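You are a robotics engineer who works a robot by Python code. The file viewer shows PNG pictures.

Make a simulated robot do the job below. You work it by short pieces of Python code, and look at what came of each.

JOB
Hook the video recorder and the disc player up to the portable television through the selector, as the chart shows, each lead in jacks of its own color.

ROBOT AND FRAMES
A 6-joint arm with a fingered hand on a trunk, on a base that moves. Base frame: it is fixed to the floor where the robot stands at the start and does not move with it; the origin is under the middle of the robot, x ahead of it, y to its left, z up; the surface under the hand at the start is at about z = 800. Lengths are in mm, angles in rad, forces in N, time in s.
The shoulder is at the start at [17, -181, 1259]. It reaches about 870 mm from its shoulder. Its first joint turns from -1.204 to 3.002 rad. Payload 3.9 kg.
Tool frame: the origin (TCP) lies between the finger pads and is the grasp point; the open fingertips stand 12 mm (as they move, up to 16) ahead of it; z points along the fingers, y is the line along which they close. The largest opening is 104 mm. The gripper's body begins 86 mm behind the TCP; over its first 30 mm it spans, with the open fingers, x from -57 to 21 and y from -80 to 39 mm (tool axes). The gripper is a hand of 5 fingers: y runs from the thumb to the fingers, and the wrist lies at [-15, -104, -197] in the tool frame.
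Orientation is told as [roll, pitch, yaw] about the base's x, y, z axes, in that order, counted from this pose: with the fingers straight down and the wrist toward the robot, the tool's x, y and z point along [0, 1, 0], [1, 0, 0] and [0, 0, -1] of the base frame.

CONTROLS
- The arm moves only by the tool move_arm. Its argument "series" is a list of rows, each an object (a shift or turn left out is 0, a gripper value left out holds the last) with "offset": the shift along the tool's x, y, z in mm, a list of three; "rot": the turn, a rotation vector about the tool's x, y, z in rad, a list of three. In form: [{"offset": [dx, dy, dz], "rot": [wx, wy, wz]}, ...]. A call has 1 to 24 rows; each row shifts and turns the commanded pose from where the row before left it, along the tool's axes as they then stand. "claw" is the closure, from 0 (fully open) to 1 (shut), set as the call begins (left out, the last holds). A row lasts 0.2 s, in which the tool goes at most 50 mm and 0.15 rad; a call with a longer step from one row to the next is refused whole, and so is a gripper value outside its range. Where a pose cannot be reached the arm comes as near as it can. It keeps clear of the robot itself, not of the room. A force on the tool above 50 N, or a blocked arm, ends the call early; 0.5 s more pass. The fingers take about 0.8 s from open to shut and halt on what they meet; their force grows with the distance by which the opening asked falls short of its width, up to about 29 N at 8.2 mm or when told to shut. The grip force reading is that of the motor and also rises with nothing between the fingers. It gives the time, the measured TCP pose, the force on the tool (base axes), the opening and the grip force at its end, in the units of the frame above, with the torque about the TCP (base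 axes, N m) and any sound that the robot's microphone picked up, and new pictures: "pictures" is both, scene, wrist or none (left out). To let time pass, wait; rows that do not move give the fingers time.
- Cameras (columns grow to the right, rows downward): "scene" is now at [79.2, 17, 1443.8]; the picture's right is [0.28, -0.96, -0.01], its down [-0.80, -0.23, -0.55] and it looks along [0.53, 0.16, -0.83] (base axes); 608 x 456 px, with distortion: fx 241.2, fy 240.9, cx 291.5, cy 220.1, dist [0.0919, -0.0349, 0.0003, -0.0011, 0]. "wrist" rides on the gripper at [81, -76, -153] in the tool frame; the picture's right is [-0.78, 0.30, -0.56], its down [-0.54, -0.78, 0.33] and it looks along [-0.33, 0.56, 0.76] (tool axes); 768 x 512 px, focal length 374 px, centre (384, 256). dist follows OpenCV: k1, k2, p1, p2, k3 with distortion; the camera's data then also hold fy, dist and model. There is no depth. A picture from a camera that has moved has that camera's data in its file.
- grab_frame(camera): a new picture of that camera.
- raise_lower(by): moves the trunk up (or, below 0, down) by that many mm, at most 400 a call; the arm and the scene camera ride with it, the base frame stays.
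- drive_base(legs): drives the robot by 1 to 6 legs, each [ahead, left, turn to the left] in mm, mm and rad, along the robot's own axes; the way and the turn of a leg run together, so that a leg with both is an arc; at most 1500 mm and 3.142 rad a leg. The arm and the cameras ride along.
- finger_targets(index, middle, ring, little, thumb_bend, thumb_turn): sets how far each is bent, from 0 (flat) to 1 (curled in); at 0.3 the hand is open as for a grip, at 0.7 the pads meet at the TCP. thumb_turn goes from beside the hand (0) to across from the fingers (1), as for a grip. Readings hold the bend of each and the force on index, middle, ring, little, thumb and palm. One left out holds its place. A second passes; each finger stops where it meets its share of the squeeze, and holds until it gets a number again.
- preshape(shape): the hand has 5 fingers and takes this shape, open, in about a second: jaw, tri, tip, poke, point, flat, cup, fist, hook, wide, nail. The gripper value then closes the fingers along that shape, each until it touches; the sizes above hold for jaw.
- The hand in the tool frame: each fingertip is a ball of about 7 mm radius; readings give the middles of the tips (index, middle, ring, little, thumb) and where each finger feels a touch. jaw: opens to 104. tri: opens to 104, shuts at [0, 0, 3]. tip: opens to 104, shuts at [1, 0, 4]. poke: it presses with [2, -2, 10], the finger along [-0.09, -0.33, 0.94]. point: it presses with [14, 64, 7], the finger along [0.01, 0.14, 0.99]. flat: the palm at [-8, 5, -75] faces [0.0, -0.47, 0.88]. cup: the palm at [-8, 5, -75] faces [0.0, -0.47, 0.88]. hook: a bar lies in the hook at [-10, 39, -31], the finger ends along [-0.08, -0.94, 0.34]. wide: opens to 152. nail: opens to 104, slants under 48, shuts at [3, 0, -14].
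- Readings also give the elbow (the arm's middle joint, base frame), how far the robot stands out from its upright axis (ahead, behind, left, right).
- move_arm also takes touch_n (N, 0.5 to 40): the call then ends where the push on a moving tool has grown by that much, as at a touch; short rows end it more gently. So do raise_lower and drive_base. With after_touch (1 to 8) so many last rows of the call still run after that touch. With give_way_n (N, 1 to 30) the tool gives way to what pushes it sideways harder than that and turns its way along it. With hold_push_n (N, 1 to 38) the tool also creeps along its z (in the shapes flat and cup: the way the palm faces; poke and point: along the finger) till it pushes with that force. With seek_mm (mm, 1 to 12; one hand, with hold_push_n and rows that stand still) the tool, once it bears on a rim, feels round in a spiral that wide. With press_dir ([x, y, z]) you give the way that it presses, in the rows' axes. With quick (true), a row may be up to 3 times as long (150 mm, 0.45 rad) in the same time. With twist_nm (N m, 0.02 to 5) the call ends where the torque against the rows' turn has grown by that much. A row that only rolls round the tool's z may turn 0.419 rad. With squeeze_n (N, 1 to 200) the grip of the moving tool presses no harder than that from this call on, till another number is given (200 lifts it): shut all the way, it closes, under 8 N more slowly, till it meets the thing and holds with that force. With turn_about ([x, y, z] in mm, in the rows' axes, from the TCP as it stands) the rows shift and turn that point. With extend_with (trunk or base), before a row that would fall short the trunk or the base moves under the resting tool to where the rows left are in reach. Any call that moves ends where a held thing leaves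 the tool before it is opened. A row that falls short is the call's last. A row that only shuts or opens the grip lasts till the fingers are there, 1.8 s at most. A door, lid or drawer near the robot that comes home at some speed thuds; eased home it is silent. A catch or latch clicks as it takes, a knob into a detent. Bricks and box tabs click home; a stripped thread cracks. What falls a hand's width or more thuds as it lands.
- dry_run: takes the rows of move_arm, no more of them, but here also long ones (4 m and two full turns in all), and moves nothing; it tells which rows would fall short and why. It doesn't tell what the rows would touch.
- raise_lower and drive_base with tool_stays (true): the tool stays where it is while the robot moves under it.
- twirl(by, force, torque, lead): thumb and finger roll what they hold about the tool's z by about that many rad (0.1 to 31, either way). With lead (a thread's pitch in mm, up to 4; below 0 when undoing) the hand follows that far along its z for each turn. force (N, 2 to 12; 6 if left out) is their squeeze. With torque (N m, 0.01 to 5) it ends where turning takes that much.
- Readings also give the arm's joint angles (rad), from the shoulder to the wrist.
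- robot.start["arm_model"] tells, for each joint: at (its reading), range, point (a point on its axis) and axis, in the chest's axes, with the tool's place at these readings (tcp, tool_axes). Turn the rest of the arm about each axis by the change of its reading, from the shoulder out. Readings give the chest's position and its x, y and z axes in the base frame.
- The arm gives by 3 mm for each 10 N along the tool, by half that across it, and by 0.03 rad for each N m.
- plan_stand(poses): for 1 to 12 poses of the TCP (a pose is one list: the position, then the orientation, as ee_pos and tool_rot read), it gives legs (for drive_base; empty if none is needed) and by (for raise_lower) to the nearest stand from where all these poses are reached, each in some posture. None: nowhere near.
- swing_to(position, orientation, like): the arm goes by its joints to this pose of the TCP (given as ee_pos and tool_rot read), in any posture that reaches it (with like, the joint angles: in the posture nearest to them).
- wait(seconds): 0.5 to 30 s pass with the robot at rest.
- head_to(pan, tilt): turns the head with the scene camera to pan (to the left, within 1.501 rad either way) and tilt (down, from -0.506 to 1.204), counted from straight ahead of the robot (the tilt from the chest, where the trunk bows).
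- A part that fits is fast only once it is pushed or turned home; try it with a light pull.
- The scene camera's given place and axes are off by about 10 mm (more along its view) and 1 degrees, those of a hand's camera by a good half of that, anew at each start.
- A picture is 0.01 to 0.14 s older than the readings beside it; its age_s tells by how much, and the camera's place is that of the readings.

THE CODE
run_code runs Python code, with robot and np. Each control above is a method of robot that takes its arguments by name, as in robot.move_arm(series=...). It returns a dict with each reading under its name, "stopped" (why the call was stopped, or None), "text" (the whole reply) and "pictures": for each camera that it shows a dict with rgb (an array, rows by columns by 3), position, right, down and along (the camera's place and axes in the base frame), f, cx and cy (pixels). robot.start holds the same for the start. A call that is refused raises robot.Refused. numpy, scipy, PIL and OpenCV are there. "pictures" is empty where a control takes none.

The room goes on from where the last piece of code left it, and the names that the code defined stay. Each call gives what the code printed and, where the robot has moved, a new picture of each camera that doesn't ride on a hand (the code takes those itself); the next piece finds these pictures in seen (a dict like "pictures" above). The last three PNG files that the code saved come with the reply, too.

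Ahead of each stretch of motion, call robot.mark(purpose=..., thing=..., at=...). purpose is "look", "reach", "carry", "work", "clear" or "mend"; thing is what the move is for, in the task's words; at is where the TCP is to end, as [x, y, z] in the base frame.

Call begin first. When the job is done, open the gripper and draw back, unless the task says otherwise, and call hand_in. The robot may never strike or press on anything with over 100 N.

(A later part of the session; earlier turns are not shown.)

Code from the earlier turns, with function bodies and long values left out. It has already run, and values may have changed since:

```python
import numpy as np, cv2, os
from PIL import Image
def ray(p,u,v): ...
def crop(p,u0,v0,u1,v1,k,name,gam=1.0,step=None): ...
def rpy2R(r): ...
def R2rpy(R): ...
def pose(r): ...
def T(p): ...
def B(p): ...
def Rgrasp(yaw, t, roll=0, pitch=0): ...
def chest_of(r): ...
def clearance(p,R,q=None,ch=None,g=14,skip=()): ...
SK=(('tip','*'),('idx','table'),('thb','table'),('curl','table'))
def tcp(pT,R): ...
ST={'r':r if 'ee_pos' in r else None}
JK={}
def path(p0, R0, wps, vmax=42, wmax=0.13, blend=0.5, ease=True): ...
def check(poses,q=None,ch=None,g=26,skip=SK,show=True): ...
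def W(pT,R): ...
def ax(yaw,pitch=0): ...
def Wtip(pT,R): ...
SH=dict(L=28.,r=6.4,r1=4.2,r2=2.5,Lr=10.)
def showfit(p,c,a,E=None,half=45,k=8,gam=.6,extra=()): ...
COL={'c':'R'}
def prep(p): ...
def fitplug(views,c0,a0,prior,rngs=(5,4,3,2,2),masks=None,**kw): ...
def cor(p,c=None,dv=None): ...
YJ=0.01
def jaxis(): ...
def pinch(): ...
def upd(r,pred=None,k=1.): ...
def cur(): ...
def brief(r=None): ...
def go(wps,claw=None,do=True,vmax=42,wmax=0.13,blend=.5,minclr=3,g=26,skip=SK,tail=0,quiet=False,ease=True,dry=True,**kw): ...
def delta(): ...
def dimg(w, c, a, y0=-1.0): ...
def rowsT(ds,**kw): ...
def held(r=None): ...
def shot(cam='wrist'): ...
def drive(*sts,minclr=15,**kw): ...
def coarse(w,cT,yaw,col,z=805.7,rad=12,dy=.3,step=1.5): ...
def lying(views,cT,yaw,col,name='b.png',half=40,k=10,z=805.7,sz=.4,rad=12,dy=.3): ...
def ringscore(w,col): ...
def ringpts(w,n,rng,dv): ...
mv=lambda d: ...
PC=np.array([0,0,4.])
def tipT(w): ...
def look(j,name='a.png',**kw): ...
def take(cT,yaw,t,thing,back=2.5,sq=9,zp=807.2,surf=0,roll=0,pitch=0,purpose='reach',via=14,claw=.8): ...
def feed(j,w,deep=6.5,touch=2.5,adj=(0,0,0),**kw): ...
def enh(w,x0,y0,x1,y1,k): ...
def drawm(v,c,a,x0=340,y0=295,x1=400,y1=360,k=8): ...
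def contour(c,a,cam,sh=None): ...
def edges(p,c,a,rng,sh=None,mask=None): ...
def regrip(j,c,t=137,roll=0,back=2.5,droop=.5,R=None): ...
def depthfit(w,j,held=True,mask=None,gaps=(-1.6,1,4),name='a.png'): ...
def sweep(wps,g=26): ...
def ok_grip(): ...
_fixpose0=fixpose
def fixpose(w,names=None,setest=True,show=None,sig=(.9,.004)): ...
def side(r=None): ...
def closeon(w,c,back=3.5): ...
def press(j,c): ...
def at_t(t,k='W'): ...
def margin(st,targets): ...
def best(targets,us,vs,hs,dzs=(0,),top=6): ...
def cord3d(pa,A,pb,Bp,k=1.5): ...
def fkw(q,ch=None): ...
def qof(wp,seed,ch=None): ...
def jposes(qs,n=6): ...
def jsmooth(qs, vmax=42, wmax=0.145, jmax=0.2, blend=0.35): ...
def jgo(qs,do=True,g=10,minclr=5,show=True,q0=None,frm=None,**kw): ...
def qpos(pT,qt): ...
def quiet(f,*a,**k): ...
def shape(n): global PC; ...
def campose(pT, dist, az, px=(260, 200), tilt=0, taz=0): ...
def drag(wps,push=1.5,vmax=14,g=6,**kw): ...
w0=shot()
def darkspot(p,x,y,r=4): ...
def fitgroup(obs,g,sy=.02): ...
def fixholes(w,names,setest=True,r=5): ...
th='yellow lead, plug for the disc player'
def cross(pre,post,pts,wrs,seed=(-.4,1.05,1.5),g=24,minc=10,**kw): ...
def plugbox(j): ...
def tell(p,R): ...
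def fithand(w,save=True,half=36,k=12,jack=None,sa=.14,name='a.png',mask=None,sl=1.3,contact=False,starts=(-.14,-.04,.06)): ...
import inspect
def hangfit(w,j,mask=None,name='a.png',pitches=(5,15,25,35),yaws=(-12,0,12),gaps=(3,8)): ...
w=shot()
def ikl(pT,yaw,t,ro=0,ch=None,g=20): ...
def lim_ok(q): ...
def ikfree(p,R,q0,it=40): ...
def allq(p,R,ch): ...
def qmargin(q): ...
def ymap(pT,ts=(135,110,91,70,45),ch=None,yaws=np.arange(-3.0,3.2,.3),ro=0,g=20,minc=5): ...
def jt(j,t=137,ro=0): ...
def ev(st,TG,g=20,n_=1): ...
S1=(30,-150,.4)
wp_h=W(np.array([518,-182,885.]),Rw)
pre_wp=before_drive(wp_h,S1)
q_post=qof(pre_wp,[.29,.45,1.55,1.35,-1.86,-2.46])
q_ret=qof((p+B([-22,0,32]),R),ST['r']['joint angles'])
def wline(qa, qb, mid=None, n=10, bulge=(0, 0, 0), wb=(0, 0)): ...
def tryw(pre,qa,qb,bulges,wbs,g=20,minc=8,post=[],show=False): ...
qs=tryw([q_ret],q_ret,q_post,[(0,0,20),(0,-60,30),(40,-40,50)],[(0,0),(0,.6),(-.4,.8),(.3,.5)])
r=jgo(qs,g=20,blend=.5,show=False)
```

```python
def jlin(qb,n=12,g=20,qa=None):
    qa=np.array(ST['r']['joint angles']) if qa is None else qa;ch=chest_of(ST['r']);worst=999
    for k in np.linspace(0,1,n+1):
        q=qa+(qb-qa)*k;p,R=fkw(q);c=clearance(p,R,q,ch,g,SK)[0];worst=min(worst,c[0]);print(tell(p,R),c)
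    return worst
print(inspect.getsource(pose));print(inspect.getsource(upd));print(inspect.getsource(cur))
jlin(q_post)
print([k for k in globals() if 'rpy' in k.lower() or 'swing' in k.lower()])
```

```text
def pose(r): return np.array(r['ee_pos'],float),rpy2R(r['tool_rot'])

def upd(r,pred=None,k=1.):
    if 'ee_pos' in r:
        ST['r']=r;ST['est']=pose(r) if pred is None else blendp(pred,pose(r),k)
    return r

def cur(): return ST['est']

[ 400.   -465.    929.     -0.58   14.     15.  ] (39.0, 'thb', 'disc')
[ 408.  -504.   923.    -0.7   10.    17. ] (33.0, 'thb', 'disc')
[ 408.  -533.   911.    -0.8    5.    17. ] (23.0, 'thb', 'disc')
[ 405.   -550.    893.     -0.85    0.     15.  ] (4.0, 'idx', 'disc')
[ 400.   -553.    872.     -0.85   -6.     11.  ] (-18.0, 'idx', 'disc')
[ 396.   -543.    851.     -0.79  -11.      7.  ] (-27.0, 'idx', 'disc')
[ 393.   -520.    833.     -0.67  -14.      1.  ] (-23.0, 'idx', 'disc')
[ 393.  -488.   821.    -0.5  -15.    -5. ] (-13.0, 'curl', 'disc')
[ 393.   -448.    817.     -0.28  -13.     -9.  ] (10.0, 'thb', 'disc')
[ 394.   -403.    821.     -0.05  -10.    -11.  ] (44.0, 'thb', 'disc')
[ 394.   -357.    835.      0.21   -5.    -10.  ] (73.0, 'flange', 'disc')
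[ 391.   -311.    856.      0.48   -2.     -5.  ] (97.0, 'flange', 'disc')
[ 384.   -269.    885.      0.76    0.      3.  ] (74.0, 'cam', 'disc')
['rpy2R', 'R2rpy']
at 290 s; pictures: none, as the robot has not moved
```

```python
def swing(q,g=20,minc=25):
    c,tx=quiet(jlin,q,g=g);assert c>=minc,tx
    p,R=fkw(q);r=upd(robot.swing_to(position=p.tolist(),orientation=list(map(float,R2rpy(R))),like=[float(x) for x in q]));brief();return r
qx=np.array([-0.18,0.82,0,2.16,0.72,-0.81,-0.84]);print(jlin(qx))
print(np.abs(rpy2R(R2rpy(fkw(qx)[1]))-fkw(qx)[1]).max())
```

```text
[ 400.   -465.    929.     -0.58   14.     15.  ] (39.0, 'thb', 'disc')
[ 406.   -469.    933.     -0.62   14.     16.  ] (42.0, 'thb', 'disc')
[ 410.   -472.    936.     -0.66   14.     16.  ] (44.0, 'thb', 'disc')
[ 413.  -474.   937.    -0.7   13.    15. ] (46.0, 'thb', 'disc')
[ 415.   -473.    937.     -0.72   12.     14.  ] (47.0, 'thb', 'disc')
[ 417.   -470.    936.     -0.74   11.     13.  ] (47.0, 'thb', 'disc')
[ 417.   -465.    935.     -0.76   10.     12.  ] (46.0, 'thb', 'disc')
[ 417.   -458.    933.     -0.76    9.     11.  ] (47.0, 'thb', 'disc')
[ 417.   -448.    930.     -0.75    7.      9.  ] (49.0, 'thb', 'disc')
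[ 416.   -437.    928.     -0.73    6.      8.  ] (54.0, 'thb', 'disc')
[ 414.  -423.   927.    -0.7    5.     6. ] (61.0, 'thb', 'disc')
[ 412.   -408.    926.     -0.66    3.      5.  ] (72.0, 'thb', 'disc')
[ 409.  -391.   926.    -0.6    2.     3. ] (85.0, 'thb', 'disc')
39.0
3.219059252224099e-05
at 290 s; pictures: none, as the robot has not moved
```

```python
th='white lead, plug for the selector OUT'
robot.mark(purpose='reach',thing=th,at=wp_h[0].tolist())
r=swing(qx);assert r['joint angles'][5]<0
w00=shot()
r=go([pre_wp],g=20)
w0=shot()
r=drive(S1)
w=shot();Image.fromarray(w00['rgb']).save('c.png');Image.fromarray(w0['rgb']).save('a.png');Image.fromarray(w['rgb']).save('b.png')
```

```text
t 292.2 | pinch [ 409.8 -391.6  927.4] F [ 0.2  0.  -0.4] gap 20.3 grip 0.0 ff [0.0, 0.0, 0.0, 0.0, 0.1, 0.0] q [-0.18  0.82  2.17  0.72 -0.82 -0.83]
rows 13 ik err 0.0 jump 0.18 q end [ 0.29  0.57  0.    1.73  1.58 -1.83 -2.24] [(75.0, 'cam', 'disc', 12), (101.0, 'cam', 'p_dY', 12), (124.0, 'cam', 'table', 12)]
t 295.3 | pinch [ 383.  -266.8  882.5] F [-0.4  0.   0.7] gap 20.3 grip 0.0 ff [0.0, 0.0, 0.1, 0.0, 0.0, 0.0] q [ 0.28  0.56  1.75  1.57 -1.82 -2.23]
ride (48.0, 'cam', 'disc')
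t 297.6 | pinch [ 518.1 -184.7  883.1] F [-0.   1.1 -0.1] gap 20.3 grip 0.0 ff [0.1, 0.1, 0.0, 0.1, 0.1, 0.0] q [ 0.28  0.56  1.75  1.57 -1.82 -2.23]
   base [  32. -148.] 0.399
at 298 s; pictures: scene, c.png, a.png, b.png
```

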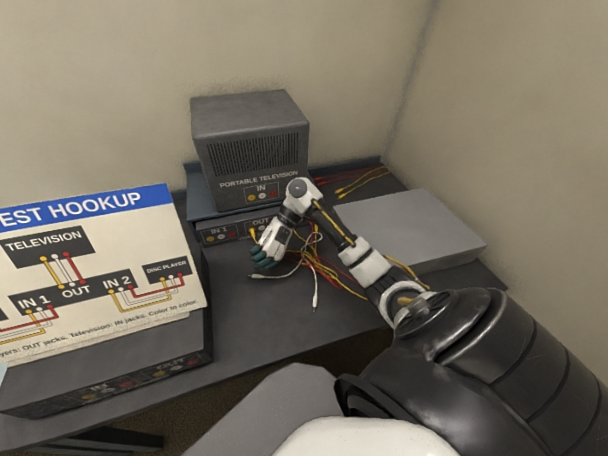

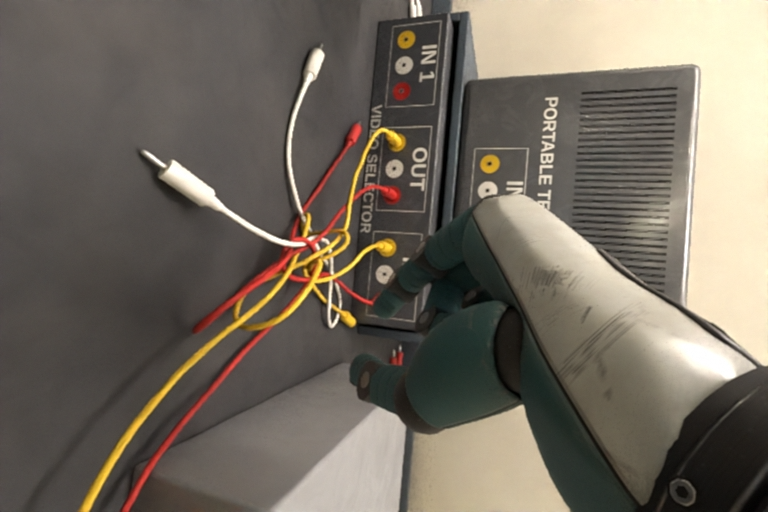

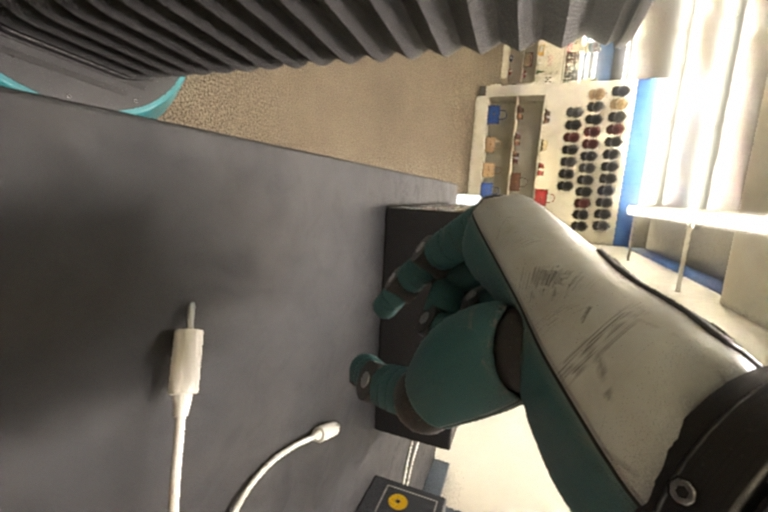

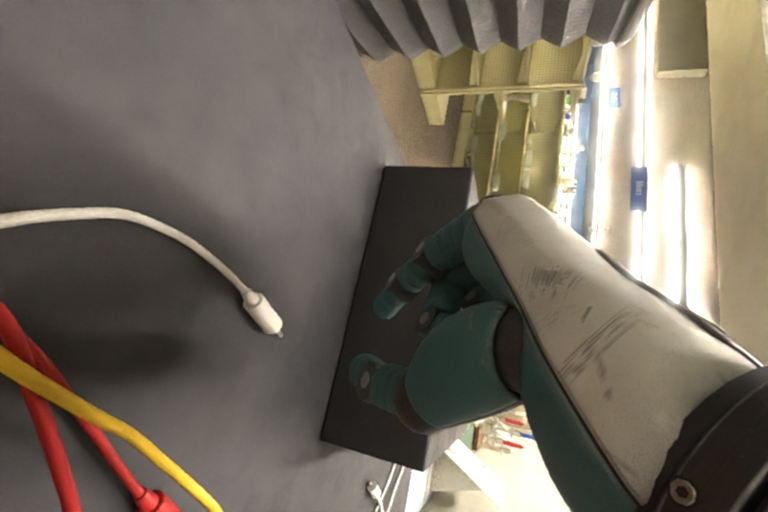

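```python
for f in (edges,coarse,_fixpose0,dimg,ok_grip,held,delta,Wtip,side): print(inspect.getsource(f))
print(COL,SH)
Image.fromarray(w00['rgb']).crop((185,170,405,350)).resize((1320,1080),Image.LANCZOS).save('a.png')
```

```text
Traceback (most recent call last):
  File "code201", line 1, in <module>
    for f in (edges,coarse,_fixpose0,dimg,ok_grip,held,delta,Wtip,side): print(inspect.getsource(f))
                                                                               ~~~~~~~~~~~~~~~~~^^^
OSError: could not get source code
at 298 s; pictures: none, as the robot has not moved
```

```python
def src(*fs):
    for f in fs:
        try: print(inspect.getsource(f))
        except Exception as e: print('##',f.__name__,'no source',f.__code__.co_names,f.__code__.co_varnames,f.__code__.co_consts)
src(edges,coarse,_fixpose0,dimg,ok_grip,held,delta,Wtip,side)
print(COL,SH)
Image.fromarray(w00['rgb']).crop((185,170,405,350)).resize((1320,1080),Image.LANCZOS).save('a.png')
```

```text
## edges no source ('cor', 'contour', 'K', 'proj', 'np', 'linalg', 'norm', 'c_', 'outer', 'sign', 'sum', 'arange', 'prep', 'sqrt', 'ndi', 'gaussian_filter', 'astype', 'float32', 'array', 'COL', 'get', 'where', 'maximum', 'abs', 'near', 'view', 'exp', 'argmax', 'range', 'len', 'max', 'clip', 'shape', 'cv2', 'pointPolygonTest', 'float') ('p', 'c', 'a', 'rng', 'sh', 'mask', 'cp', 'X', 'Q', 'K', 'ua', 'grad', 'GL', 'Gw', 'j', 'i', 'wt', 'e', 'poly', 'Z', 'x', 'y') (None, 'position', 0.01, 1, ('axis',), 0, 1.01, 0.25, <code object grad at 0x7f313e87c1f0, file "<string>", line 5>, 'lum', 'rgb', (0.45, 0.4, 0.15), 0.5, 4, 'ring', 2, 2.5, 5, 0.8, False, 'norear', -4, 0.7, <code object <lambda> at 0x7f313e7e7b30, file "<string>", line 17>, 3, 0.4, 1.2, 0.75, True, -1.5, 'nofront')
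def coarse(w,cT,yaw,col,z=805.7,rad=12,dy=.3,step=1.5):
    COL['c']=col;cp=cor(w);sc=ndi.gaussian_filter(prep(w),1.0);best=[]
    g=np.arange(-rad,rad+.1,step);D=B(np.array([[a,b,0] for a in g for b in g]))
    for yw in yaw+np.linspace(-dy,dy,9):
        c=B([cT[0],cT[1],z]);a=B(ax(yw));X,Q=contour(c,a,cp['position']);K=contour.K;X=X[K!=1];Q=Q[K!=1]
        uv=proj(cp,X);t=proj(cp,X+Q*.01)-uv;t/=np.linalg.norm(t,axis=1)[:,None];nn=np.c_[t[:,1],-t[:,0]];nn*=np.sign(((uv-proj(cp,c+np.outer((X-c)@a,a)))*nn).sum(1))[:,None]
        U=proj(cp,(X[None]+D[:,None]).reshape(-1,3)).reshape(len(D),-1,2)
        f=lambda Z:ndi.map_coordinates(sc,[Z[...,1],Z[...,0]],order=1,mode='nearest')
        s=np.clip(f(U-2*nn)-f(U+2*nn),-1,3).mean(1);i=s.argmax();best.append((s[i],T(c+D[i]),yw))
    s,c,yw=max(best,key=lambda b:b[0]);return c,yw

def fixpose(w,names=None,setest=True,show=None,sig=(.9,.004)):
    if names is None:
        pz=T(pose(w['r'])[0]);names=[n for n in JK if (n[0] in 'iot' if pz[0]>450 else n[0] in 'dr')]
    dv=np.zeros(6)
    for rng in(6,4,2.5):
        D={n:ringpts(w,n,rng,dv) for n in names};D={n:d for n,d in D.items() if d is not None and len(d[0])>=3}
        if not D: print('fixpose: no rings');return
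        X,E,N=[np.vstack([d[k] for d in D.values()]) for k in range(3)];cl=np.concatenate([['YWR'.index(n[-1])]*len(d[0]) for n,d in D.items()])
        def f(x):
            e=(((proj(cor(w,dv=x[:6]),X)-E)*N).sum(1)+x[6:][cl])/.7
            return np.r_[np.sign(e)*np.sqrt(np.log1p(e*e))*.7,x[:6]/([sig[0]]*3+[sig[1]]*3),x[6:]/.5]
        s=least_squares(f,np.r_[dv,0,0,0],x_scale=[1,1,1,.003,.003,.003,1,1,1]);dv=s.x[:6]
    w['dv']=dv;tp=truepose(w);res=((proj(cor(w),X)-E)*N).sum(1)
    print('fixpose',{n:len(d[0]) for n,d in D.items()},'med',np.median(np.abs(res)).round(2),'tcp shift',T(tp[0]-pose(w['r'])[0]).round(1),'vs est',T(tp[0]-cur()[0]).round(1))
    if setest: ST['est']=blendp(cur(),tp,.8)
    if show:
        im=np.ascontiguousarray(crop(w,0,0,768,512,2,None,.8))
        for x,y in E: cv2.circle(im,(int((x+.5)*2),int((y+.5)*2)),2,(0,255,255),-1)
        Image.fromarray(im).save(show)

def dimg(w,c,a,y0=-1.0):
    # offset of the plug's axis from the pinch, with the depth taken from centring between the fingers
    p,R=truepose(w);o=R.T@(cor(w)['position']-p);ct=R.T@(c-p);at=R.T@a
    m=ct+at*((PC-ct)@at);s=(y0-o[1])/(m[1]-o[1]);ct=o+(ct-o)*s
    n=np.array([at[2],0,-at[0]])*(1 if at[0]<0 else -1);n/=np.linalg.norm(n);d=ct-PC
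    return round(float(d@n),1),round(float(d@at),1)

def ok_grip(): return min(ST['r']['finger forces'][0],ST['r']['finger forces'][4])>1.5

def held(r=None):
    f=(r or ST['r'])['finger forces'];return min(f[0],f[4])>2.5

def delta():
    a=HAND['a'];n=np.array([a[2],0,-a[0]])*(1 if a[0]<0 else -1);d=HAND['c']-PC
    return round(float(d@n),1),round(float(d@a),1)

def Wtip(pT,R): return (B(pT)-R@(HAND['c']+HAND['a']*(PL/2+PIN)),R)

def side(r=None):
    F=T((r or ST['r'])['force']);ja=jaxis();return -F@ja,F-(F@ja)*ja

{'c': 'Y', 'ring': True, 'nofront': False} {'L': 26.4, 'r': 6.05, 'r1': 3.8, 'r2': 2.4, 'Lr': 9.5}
at 298 s; pictures: a.png
```

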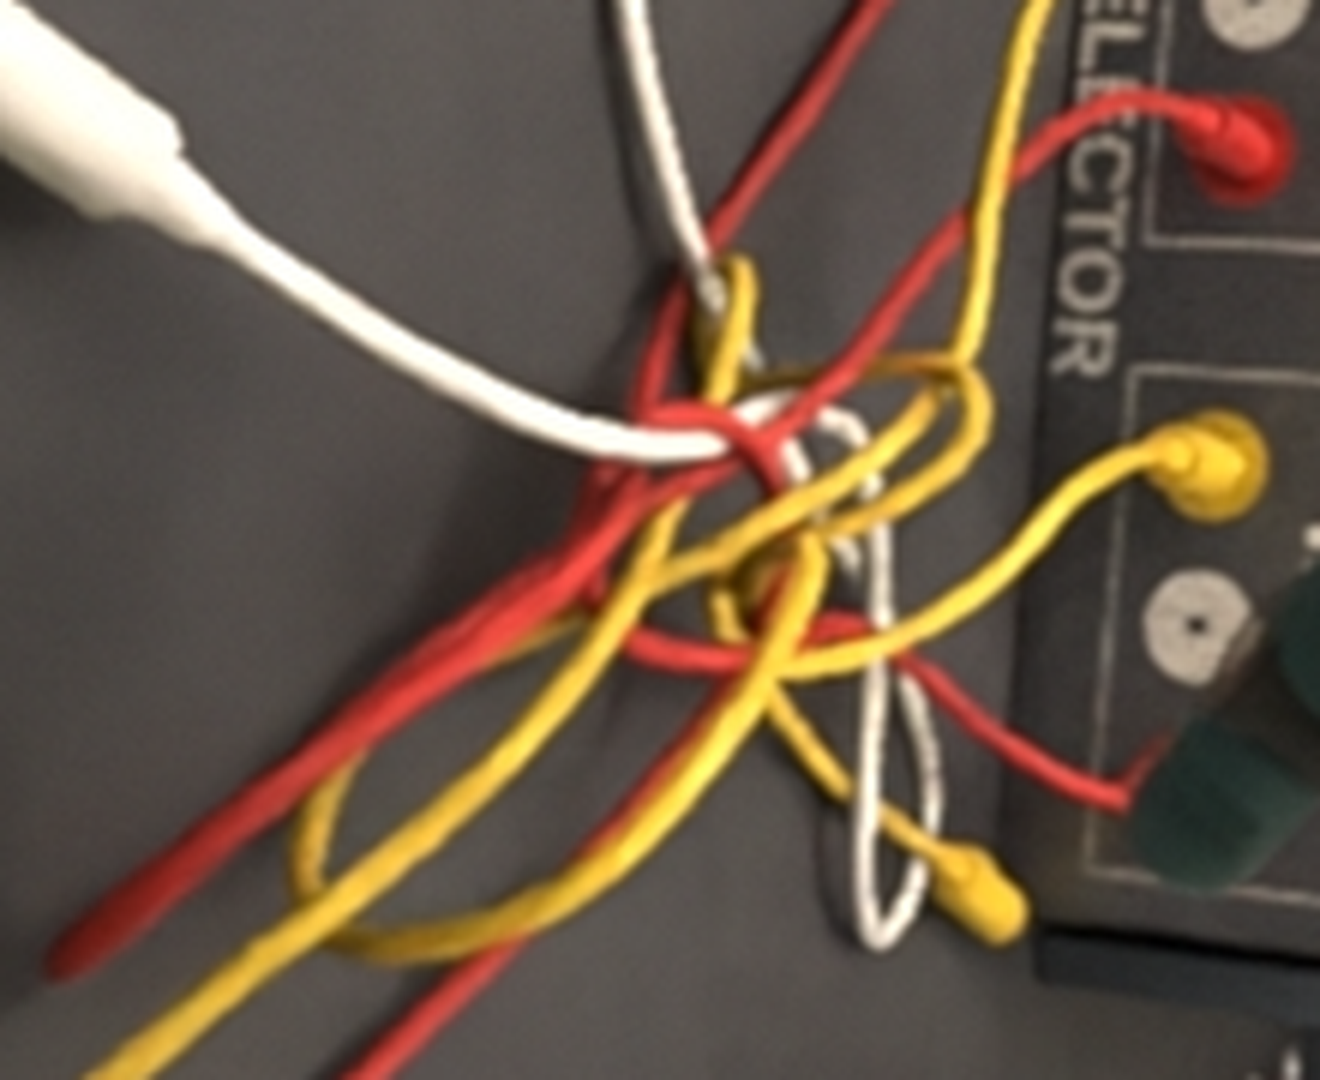

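```python
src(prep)
fixpose(w00,names=['i1Y','i1W','i1R','oW','i2W','tvY'],setest=False)
cW,yW=lying([w],[520,-178,806],1.25,'W',name='a.png',rad=20)
cN,yN=lying([w0,w00],[388,-318,806],2.75,'W',name='b.png',rad=15,half=60,k=7,sz=3)
```

```text
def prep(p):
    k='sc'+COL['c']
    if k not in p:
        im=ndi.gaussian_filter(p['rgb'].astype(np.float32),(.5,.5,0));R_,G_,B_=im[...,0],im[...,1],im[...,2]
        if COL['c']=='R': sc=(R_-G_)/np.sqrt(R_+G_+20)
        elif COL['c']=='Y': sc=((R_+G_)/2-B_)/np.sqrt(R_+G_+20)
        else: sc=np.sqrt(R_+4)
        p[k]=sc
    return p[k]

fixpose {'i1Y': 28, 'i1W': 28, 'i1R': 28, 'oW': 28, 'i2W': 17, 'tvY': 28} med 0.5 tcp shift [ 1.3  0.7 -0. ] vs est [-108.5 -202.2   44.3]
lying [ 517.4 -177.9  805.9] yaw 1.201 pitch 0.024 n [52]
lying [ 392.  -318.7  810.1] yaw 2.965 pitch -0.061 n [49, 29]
at 298 s; pictures: a.png, b.png
```

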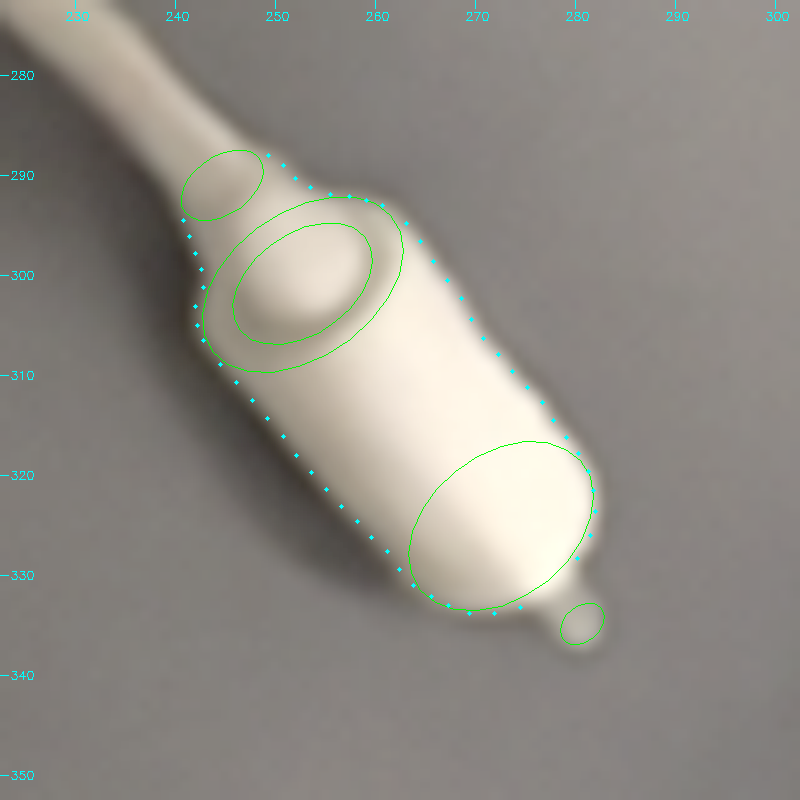

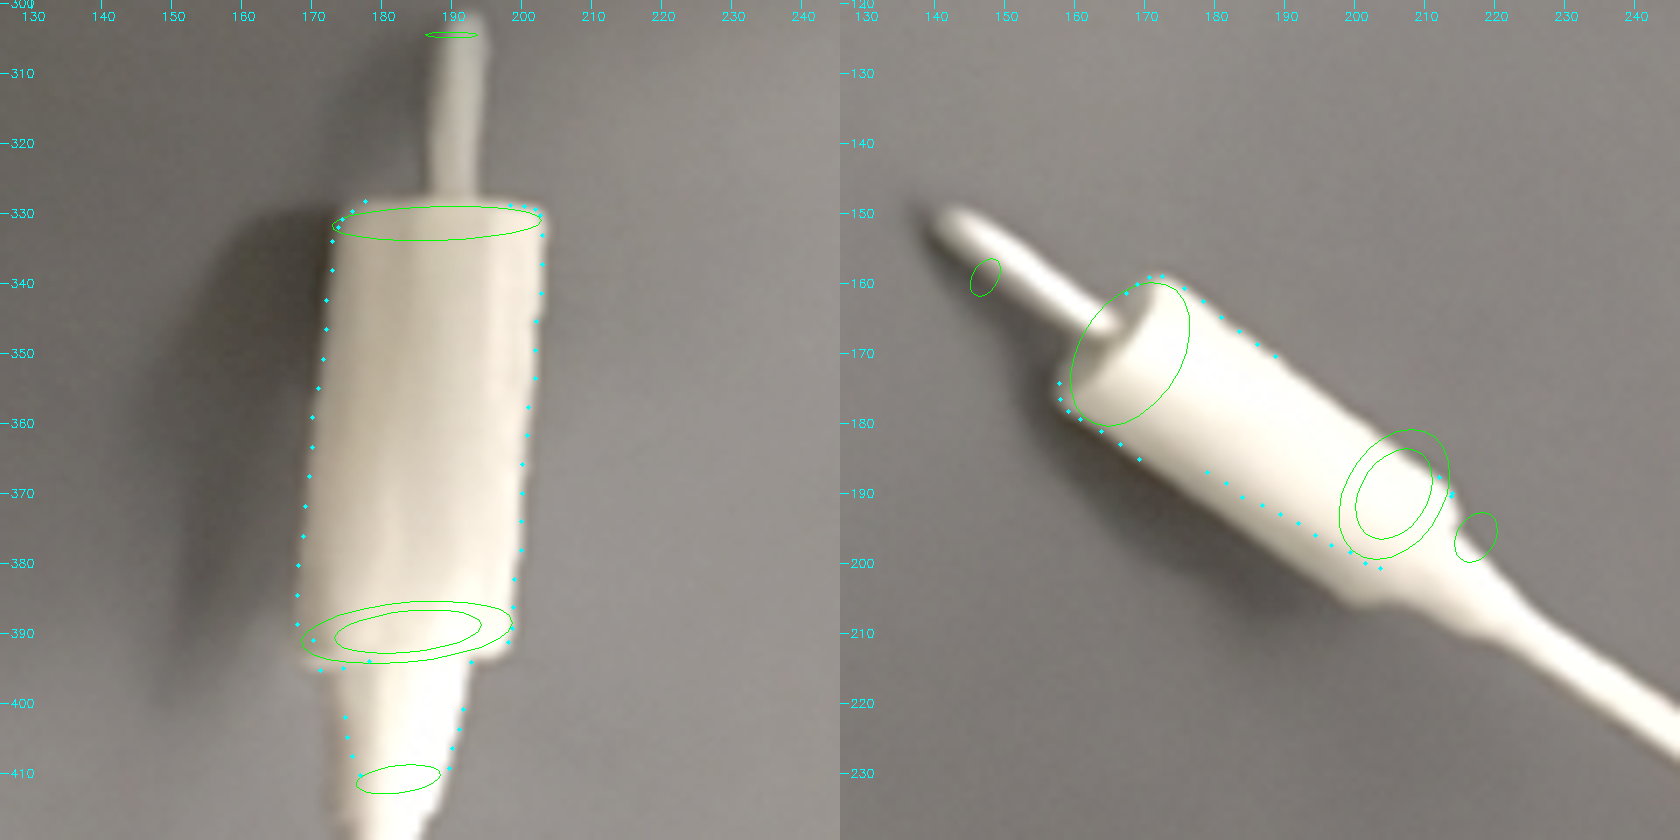

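```python
def hover(cT,yaw,t,thing,h=28,back=2.5,roll=0,via=[],purpose='reach',**kw):
    Rg=Rgrasp(yaw,t,roll);gp=np.array(cT,float)-back*ax(yaw);gp[2]=807.2
    robot.mark(purpose=purpose,thing=thing,at=tcp(gp,Rg).tolist())
    return go(via+[W(gp+[0,0,h],Rg)],claw=.8,g=20,**kw)
hover(cW,yW,138,th)
w=shot();cW,yW=lying([w],cW,yW,'W',name='a.png',rad=4,dy=.1)
Image.fromarray(w['rgb']).save('b.png')
# path to the jack, checked beforehand
Rj=Rgrasp(YJ,140,0);print(check(path(*W(cW+[0,0,2],Rgrasp(yW,138)),[W(cW+[5,-5,45],Rgrasp(yW-.2,138)),W(JK['oW']-[75,0,-10],Rj),W(JK['oW']-[43,0,-3],Rj)]),g=11))
```

```text
rows 2 ik err 0.0 jump 0.06 q end [ 0.25  0.5   0.    1.65  1.47 -1.77 -2.34] [(70.0, 'wrist', 'tv', 0), (74.0, 'cam', 'table', 1), (77.0, 'elbow', 'disc', 1)]
t 298.5 | pinch [ 514.4 -181.4  834. ] F [ 0.3 -1.2  0.5] gap 20.3 grip 0.1 ff [0.0, 0.0, 0.0, 0.0, 0.1, 0.0] q [ 0.24  0.5   1.67  1.47 -1.77 -2.33]
lying [ 516.  -175.5  805.8] yaw 1.203 pitch 0.017 n [51]
rows 12 ik err 0.0 jump 0.14 q end [ 0.08  0.44  0.    1.86  0.79 -1.03 -1.34] [(33.0, 'curl', 'sel', 11), (60.0, 'cam', 'table', 0), (60.0, 'curl', 'shelf', 11), (63.0, 'curl', 'tv', 11)]
(np.float64(0.016086615670056814), 33.0, array([ 0.084,  0.441,  0.   ,  1.855,  0.788, -1.026, -1.339]))
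at 299 s; pictures: scene, a.png, b.png
```

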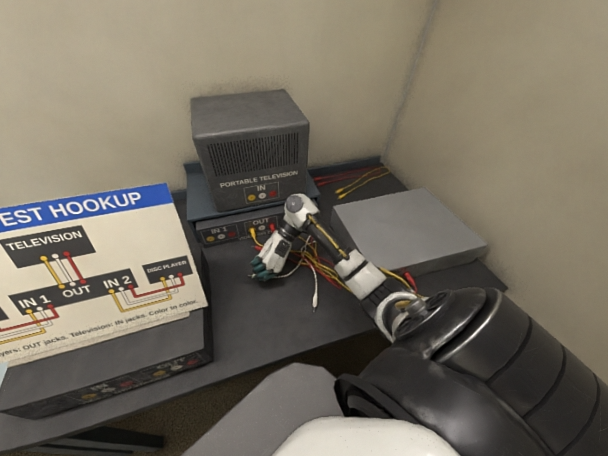

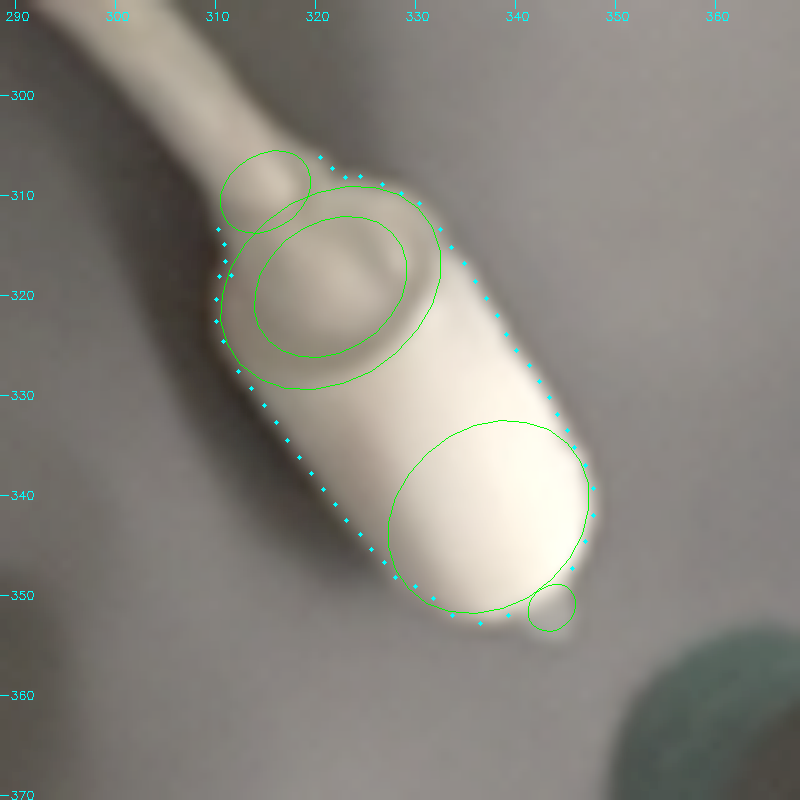

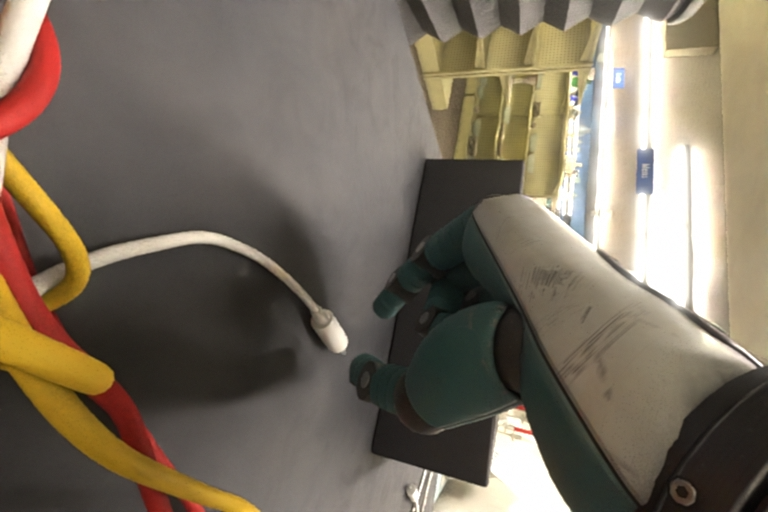

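```python
r=take(cW,yW,138,th);assert ok_grip()
Rj=Rgrasp(YJ,140,0);tgt=Wtip(JK['oW']-16*jaxis(),Rj)
robot.mark(purpose='carry',thing=th,at=tgt[0].tolist())
p0=pinch()
r=go([W(p0+[8,-4,32],Rgrasp(yW-.15,138)),(tgt[0]+B([-38,6,6]),Rgrasp(YJ+.2,140)),tgt],g=11,vmax=28,wmax=.11,tail=1)
w=look('oW',sl=2);Image.fromarray(w['rgb']).save('b.png')
```

```text
t 299.4 | pinch [ 514.7 -178.2  808.3] F [-0.5 -0.4  2.8] gap 20.5 grip 0.0 ff [2.2, 0.0, 0.0, 0.0, 0.7, 0.0] q [ 0.24  0.45  1.59  1.41 -1.77 -2.4 ]
   >> touch: [[3.2, 19.6, 12.9], -, -, -, [2.9, -22.3, 11.6]]
t 300.6 | pinch [ 514.4 -177.8  808.8] F [0.2 1.8 3.1] gap 9.5 grip 9.0 ff [10.1, 0.0, 0.1, 0.0, 6.9, 0.1] q [ 0.24  0.45  1.59  1.42 -1.77 -2.4 ]
   >> touch: [[1.8, 7.6, 7.4], -, -, -, [1.4, -6.2, 4.2]]
hand [ 0.5 -0.6  8.3] [-0.74  0.    0.67] (3.5, 2.5)
rows 13 ik err 0.0 jump 0.11 q end [ 0.09  0.44  0.    1.85  0.79 -1.03 -1.34] [(34.0, 'curl', 'sel', 12), (57.0, 'cam', 'table', 0), (61.0, 'curl', 'shelf', 12), (64.0, 'curl', 'tv', 12)]
t 303.7 | pinch [ 628.6 -226.4  846.4] F [-1.7 -0.6 -0.5] gap 6.9 grip 4.1 ff [3.2, 0.0, 0.1, 0.0, 3.6, 0.0] q [ 0.08  0.43  1.87  0.76 -1.03 -1.33]
   >> touch: [[1.8, 4.4, 5.5], -, -, -, [2.4, -5.7, 3.6]]
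fixpose {'i1Y': 28, 'i1W': 22, 'i1R': 7, 'oY': 12, 'oR': 13} med 0.74 tcp shift [-0.   0.8  0.6] vs est [-0.2  0.8  0.6]
   starts [(np.float64(10.3), [-18.4, -0.1, 0.6]), (np.float64(10.0), [-16.7, 1.7, 0.8]), (np.float64(26.0), [-16.4, 2.3, 1.6])]
in hand c [ 0.9 -0.6 11.3] a [-0.829  0.069  0.555] out,ahead (6.6, 3.2) | yaw,pitch [4.4 6.3] n [15, 2, 4, 6, 5] ('tip-jack', array([-16.4,   2.3,   1.6]))
at 304 s; pictures: scene, a.png, b.png
```

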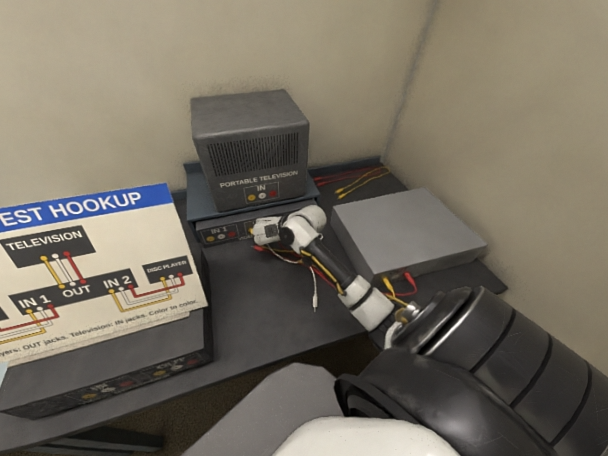

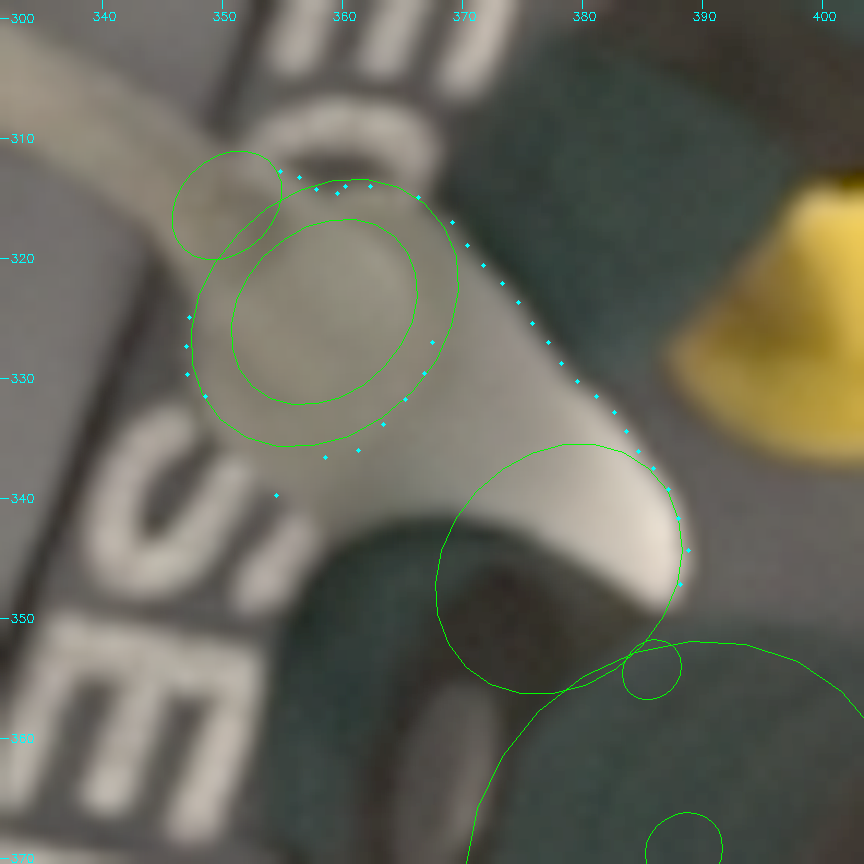

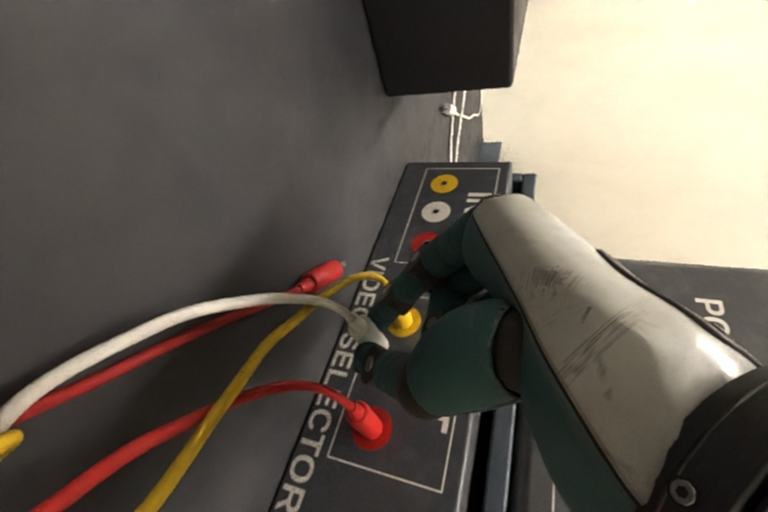

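```python
r=feed('oW',w,adj=(0,.5,-.5),deep=9,touch=3)
if not r['stopped']: r=rowsT([[2,0,-.3],[2,0,-.3]])
w=shot();fixpose(w);c,a=depthfit(w,'oW',held=held(),gaps=(3,6,9));Image.fromarray(w['rgb']).save('b.png')
```

```text
t 307.5 | pinch [ 628.8 -226.   846.7] F [ 0.6 -0.4  0.2] gap 0.2 grip 9.3 ff [0.1, 0.0, 0.0, 0.0, 0.1, 0.1] q [ 0.08  0.43  1.87  0.76 -1.03 -1.33]
   >> stopped in row 1: the held thing left the tool; the commanded pose is now the measured one
fixpose {'i1Y': 28, 'i1W': 22, 'i1R': 7, 'oY': 8, 'oR': 13} med 0.74 tcp shift [0.  0.7 0.5] vs est [0.  0.7 0.5]
oW gap 4.8 yaw,pitch [ 2.6 -4.1] centre [ 655.5 -227.2  843.5] pinch [ 628.8 -225.3  847.2] out,ahead (1.8, 26.8) y -2.1 n 12 rear px [378.5 348.1]
at 308 s; pictures: scene, a.png, b.png
```

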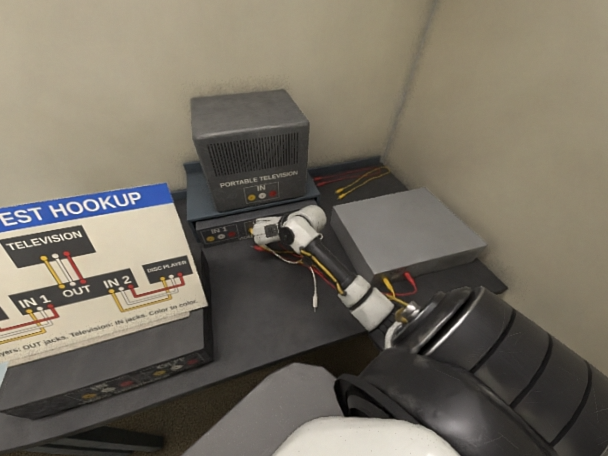

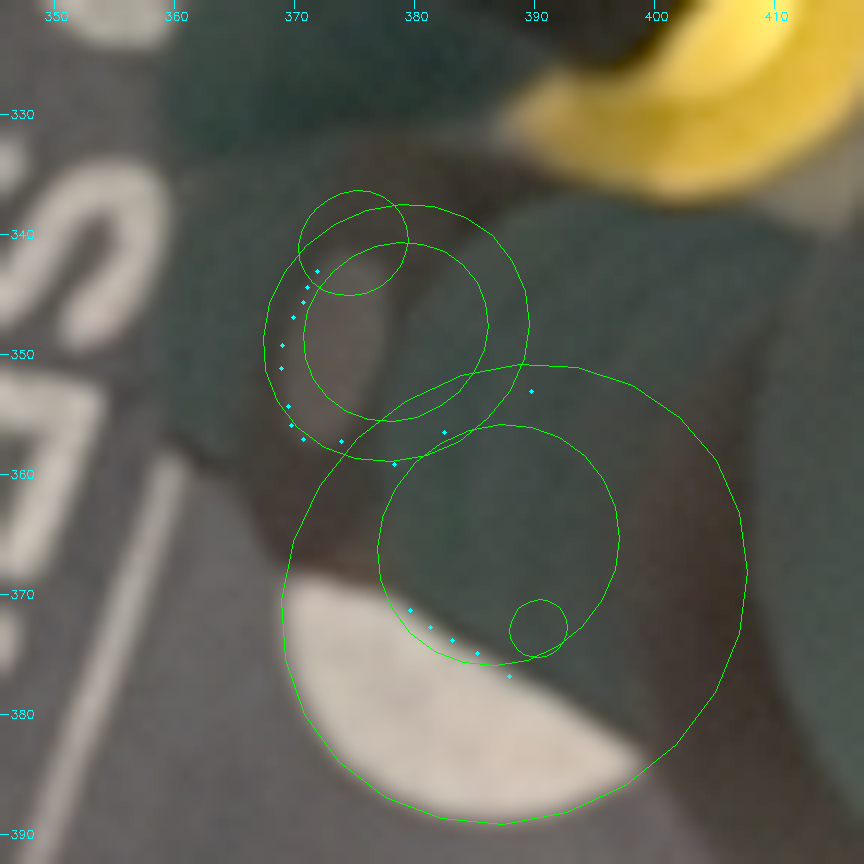

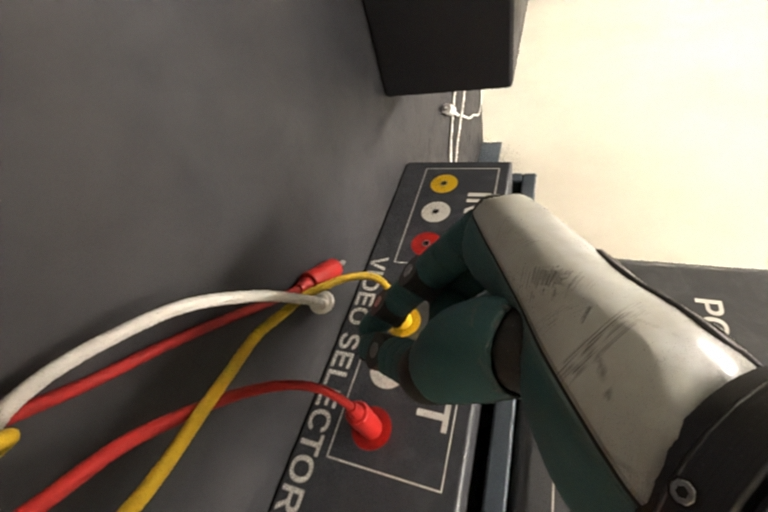

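```python
def freefit(views,cT,col,yaws,pitches,offs=((0,0,0),),sc=6,name='a.png',masks=None,half=36,k=12,sa=.3):
    COL.update(c=col,ring=False);out=[]
    for o in offs:
      for yw in yaws:
        for pt in pitches:
            c0=B(np.array(cT,float)+o);a0=B(ax(yw,pt))
            c,a,_,E=fitplug(views,c0,a0,lambda c,a:np.r_[(c-c0)/sc,(a-a0)/sa],masks=masks,rngs=(5,3,2));out.append((sum(e[2].sum() for e in E),c,a,E))
    out.sort(key=lambda o:-o[0])
    for n,c,a,E in out[:5]:
        aT=T(a);print(round(n,1),T(c).round(1),'yaw,pitch',np.round([np.arctan2(aT[1],aT[0]),np.arcsin(aT[2])],2))
    n,c,a,E=out[0]
    if name: Image.fromarray(np.hstack([showfit(v,c,a,e,half,k) for v,e in zip(views,E)])).save(name)
    aT=T(a);return T(c),np.arctan2(aT[1],aT[0]),np.arcsin(aT[2])
o,d=ray(cor(w),321,302);print(T(o).round(1),T(d).round(2))
for s_ in (150,160,170,180,190): print(s_,T(o+d*s_).round(1),'dia px',round(12.1*374/(s_*(d@cor(w)['along'])),1))
im=crop(w,270,250,370,350,9,None,.8);Image.fromarray(im).save('b.png')
```

```text
[ 464.1 -302.8  915.7] [ 0.76  0.42 -0.5 ]
150 [ 578.2 -240.4  841. ] dia px 30.8
160 [ 585.8 -236.2  836. ] dia px 28.9
170 [ 593.4 -232.1  831.1] dia px 27.2
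180 [ 601.  -227.9  826.1] dia px 25.7
190 [ 608.6 -223.8  821.1] dia px 24.3
at 308 s; pictures: b.png
```

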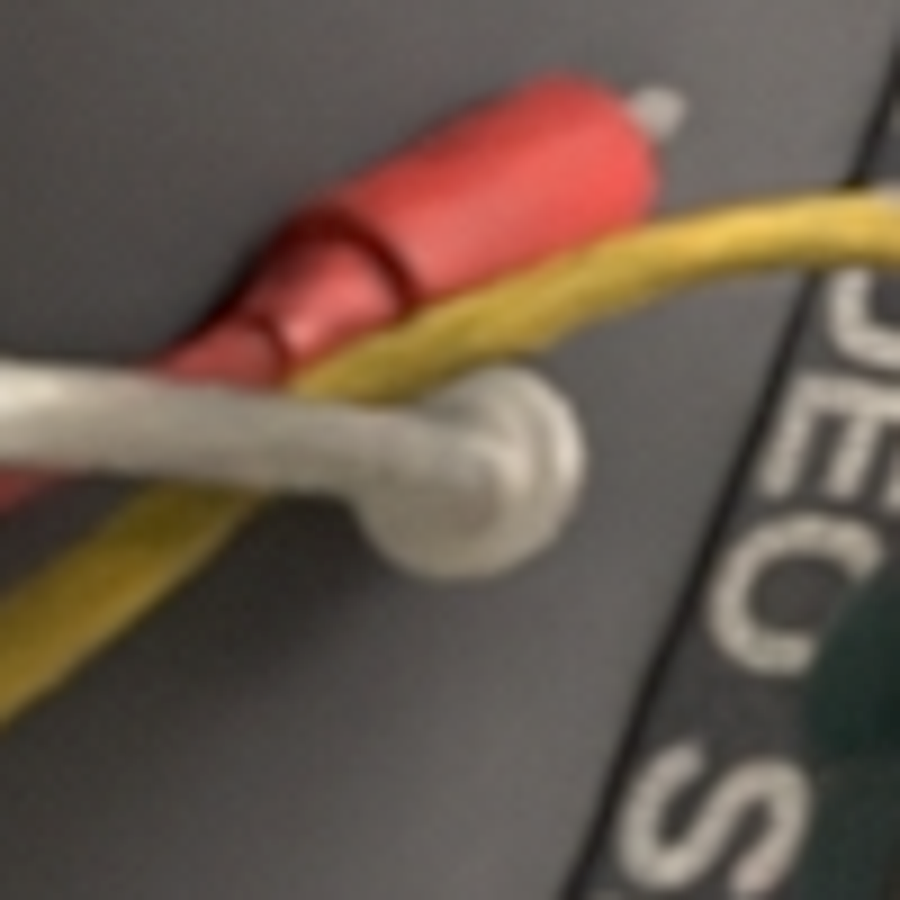

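```python
w1=w
Rg=Rgrasp(.45,158,0);robot.mark(purpose='mend',thing=th,at=tcp(np.array([622,-218,811.]),Rg).tolist())
print(check([W(np.array([622,-218,810.]),Rg)],g=18))
r=go([W(np.array([614,-222,846.]),Rg)],claw=.8,g=20,vmax=14,wmax=.12)
w=shot();fixpose(w);Image.fromarray(w['rgb']).save('b.png')
cW,yW,pW=freefit([w,w1],[624,-217,812],'W',[.3,.55],[-.3,-.5],offs=[(0,0,0),(-6,-3,3)])
```

```text
rows 1 ik err 0.0 jump 0.5 q end [ 0.41  0.44  0.    1.43  1.1  -1.53 -1.74] [(22.0, 'curl', 'sel', 0), (50.0, 'curl', 'shelf', 0), (50.0, 'wrist', 'tv', 0)]
(np.float64(0.0009288500226987843), 22.0, array([ 0.406,  0.438,  0.   ,  1.43 ,  1.104, -1.533, -1.736]))
rows 7 ik err 0.0 jump 0.11 q end [ 0.38  0.49  0.    1.57  1.16 -1.57 -1.63] [(31.0, 'curl', 'sel', 4), (58.0, 'curl', 'shelf', 4), (58.0, 'wrist', 'tv', 6)]
t 309.5 | pinch [ 614.5 -223.8  844.7] F [-0.1  0.4 -0.2] gap 23.0 grip 0.0 ff [0.0, 0.1, 0.0, 0.0, 0.0, 0.0] q [ 0.37  0.49  1.59  1.15 -1.58 -1.62]
fixpose {'oW': 14, 'oR': 16} med 0.54 tcp shift [-0.2  0.6  0.3] vs est [-0.  -0.  -0.2]
code110:6: RuntimeWarning: invalid value encountered in sqrt
  o=n*(r/D)+sg*b*np.sqrt(1-(r/D)**2)
81.4 [ 620.7 -216.7  814.4] yaw,pitch [ 0.5  -0.46]
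81.3 [ 620.9 -216.5  814.2] yaw,pitch [ 0.52 -0.47]
81.1 [ 620.9 -216.5  814.3] yaw,pitch [ 0.54 -0.49]
79.7 [ 621.  -216.2  814.1] yaw,pitch [ 0.53 -0.49]
79.5 [ 620.4 -217.   814.7] yaw,pitch [ 0.52 -0.46]
at 310 s; pictures: scene, b.png, a.png
```

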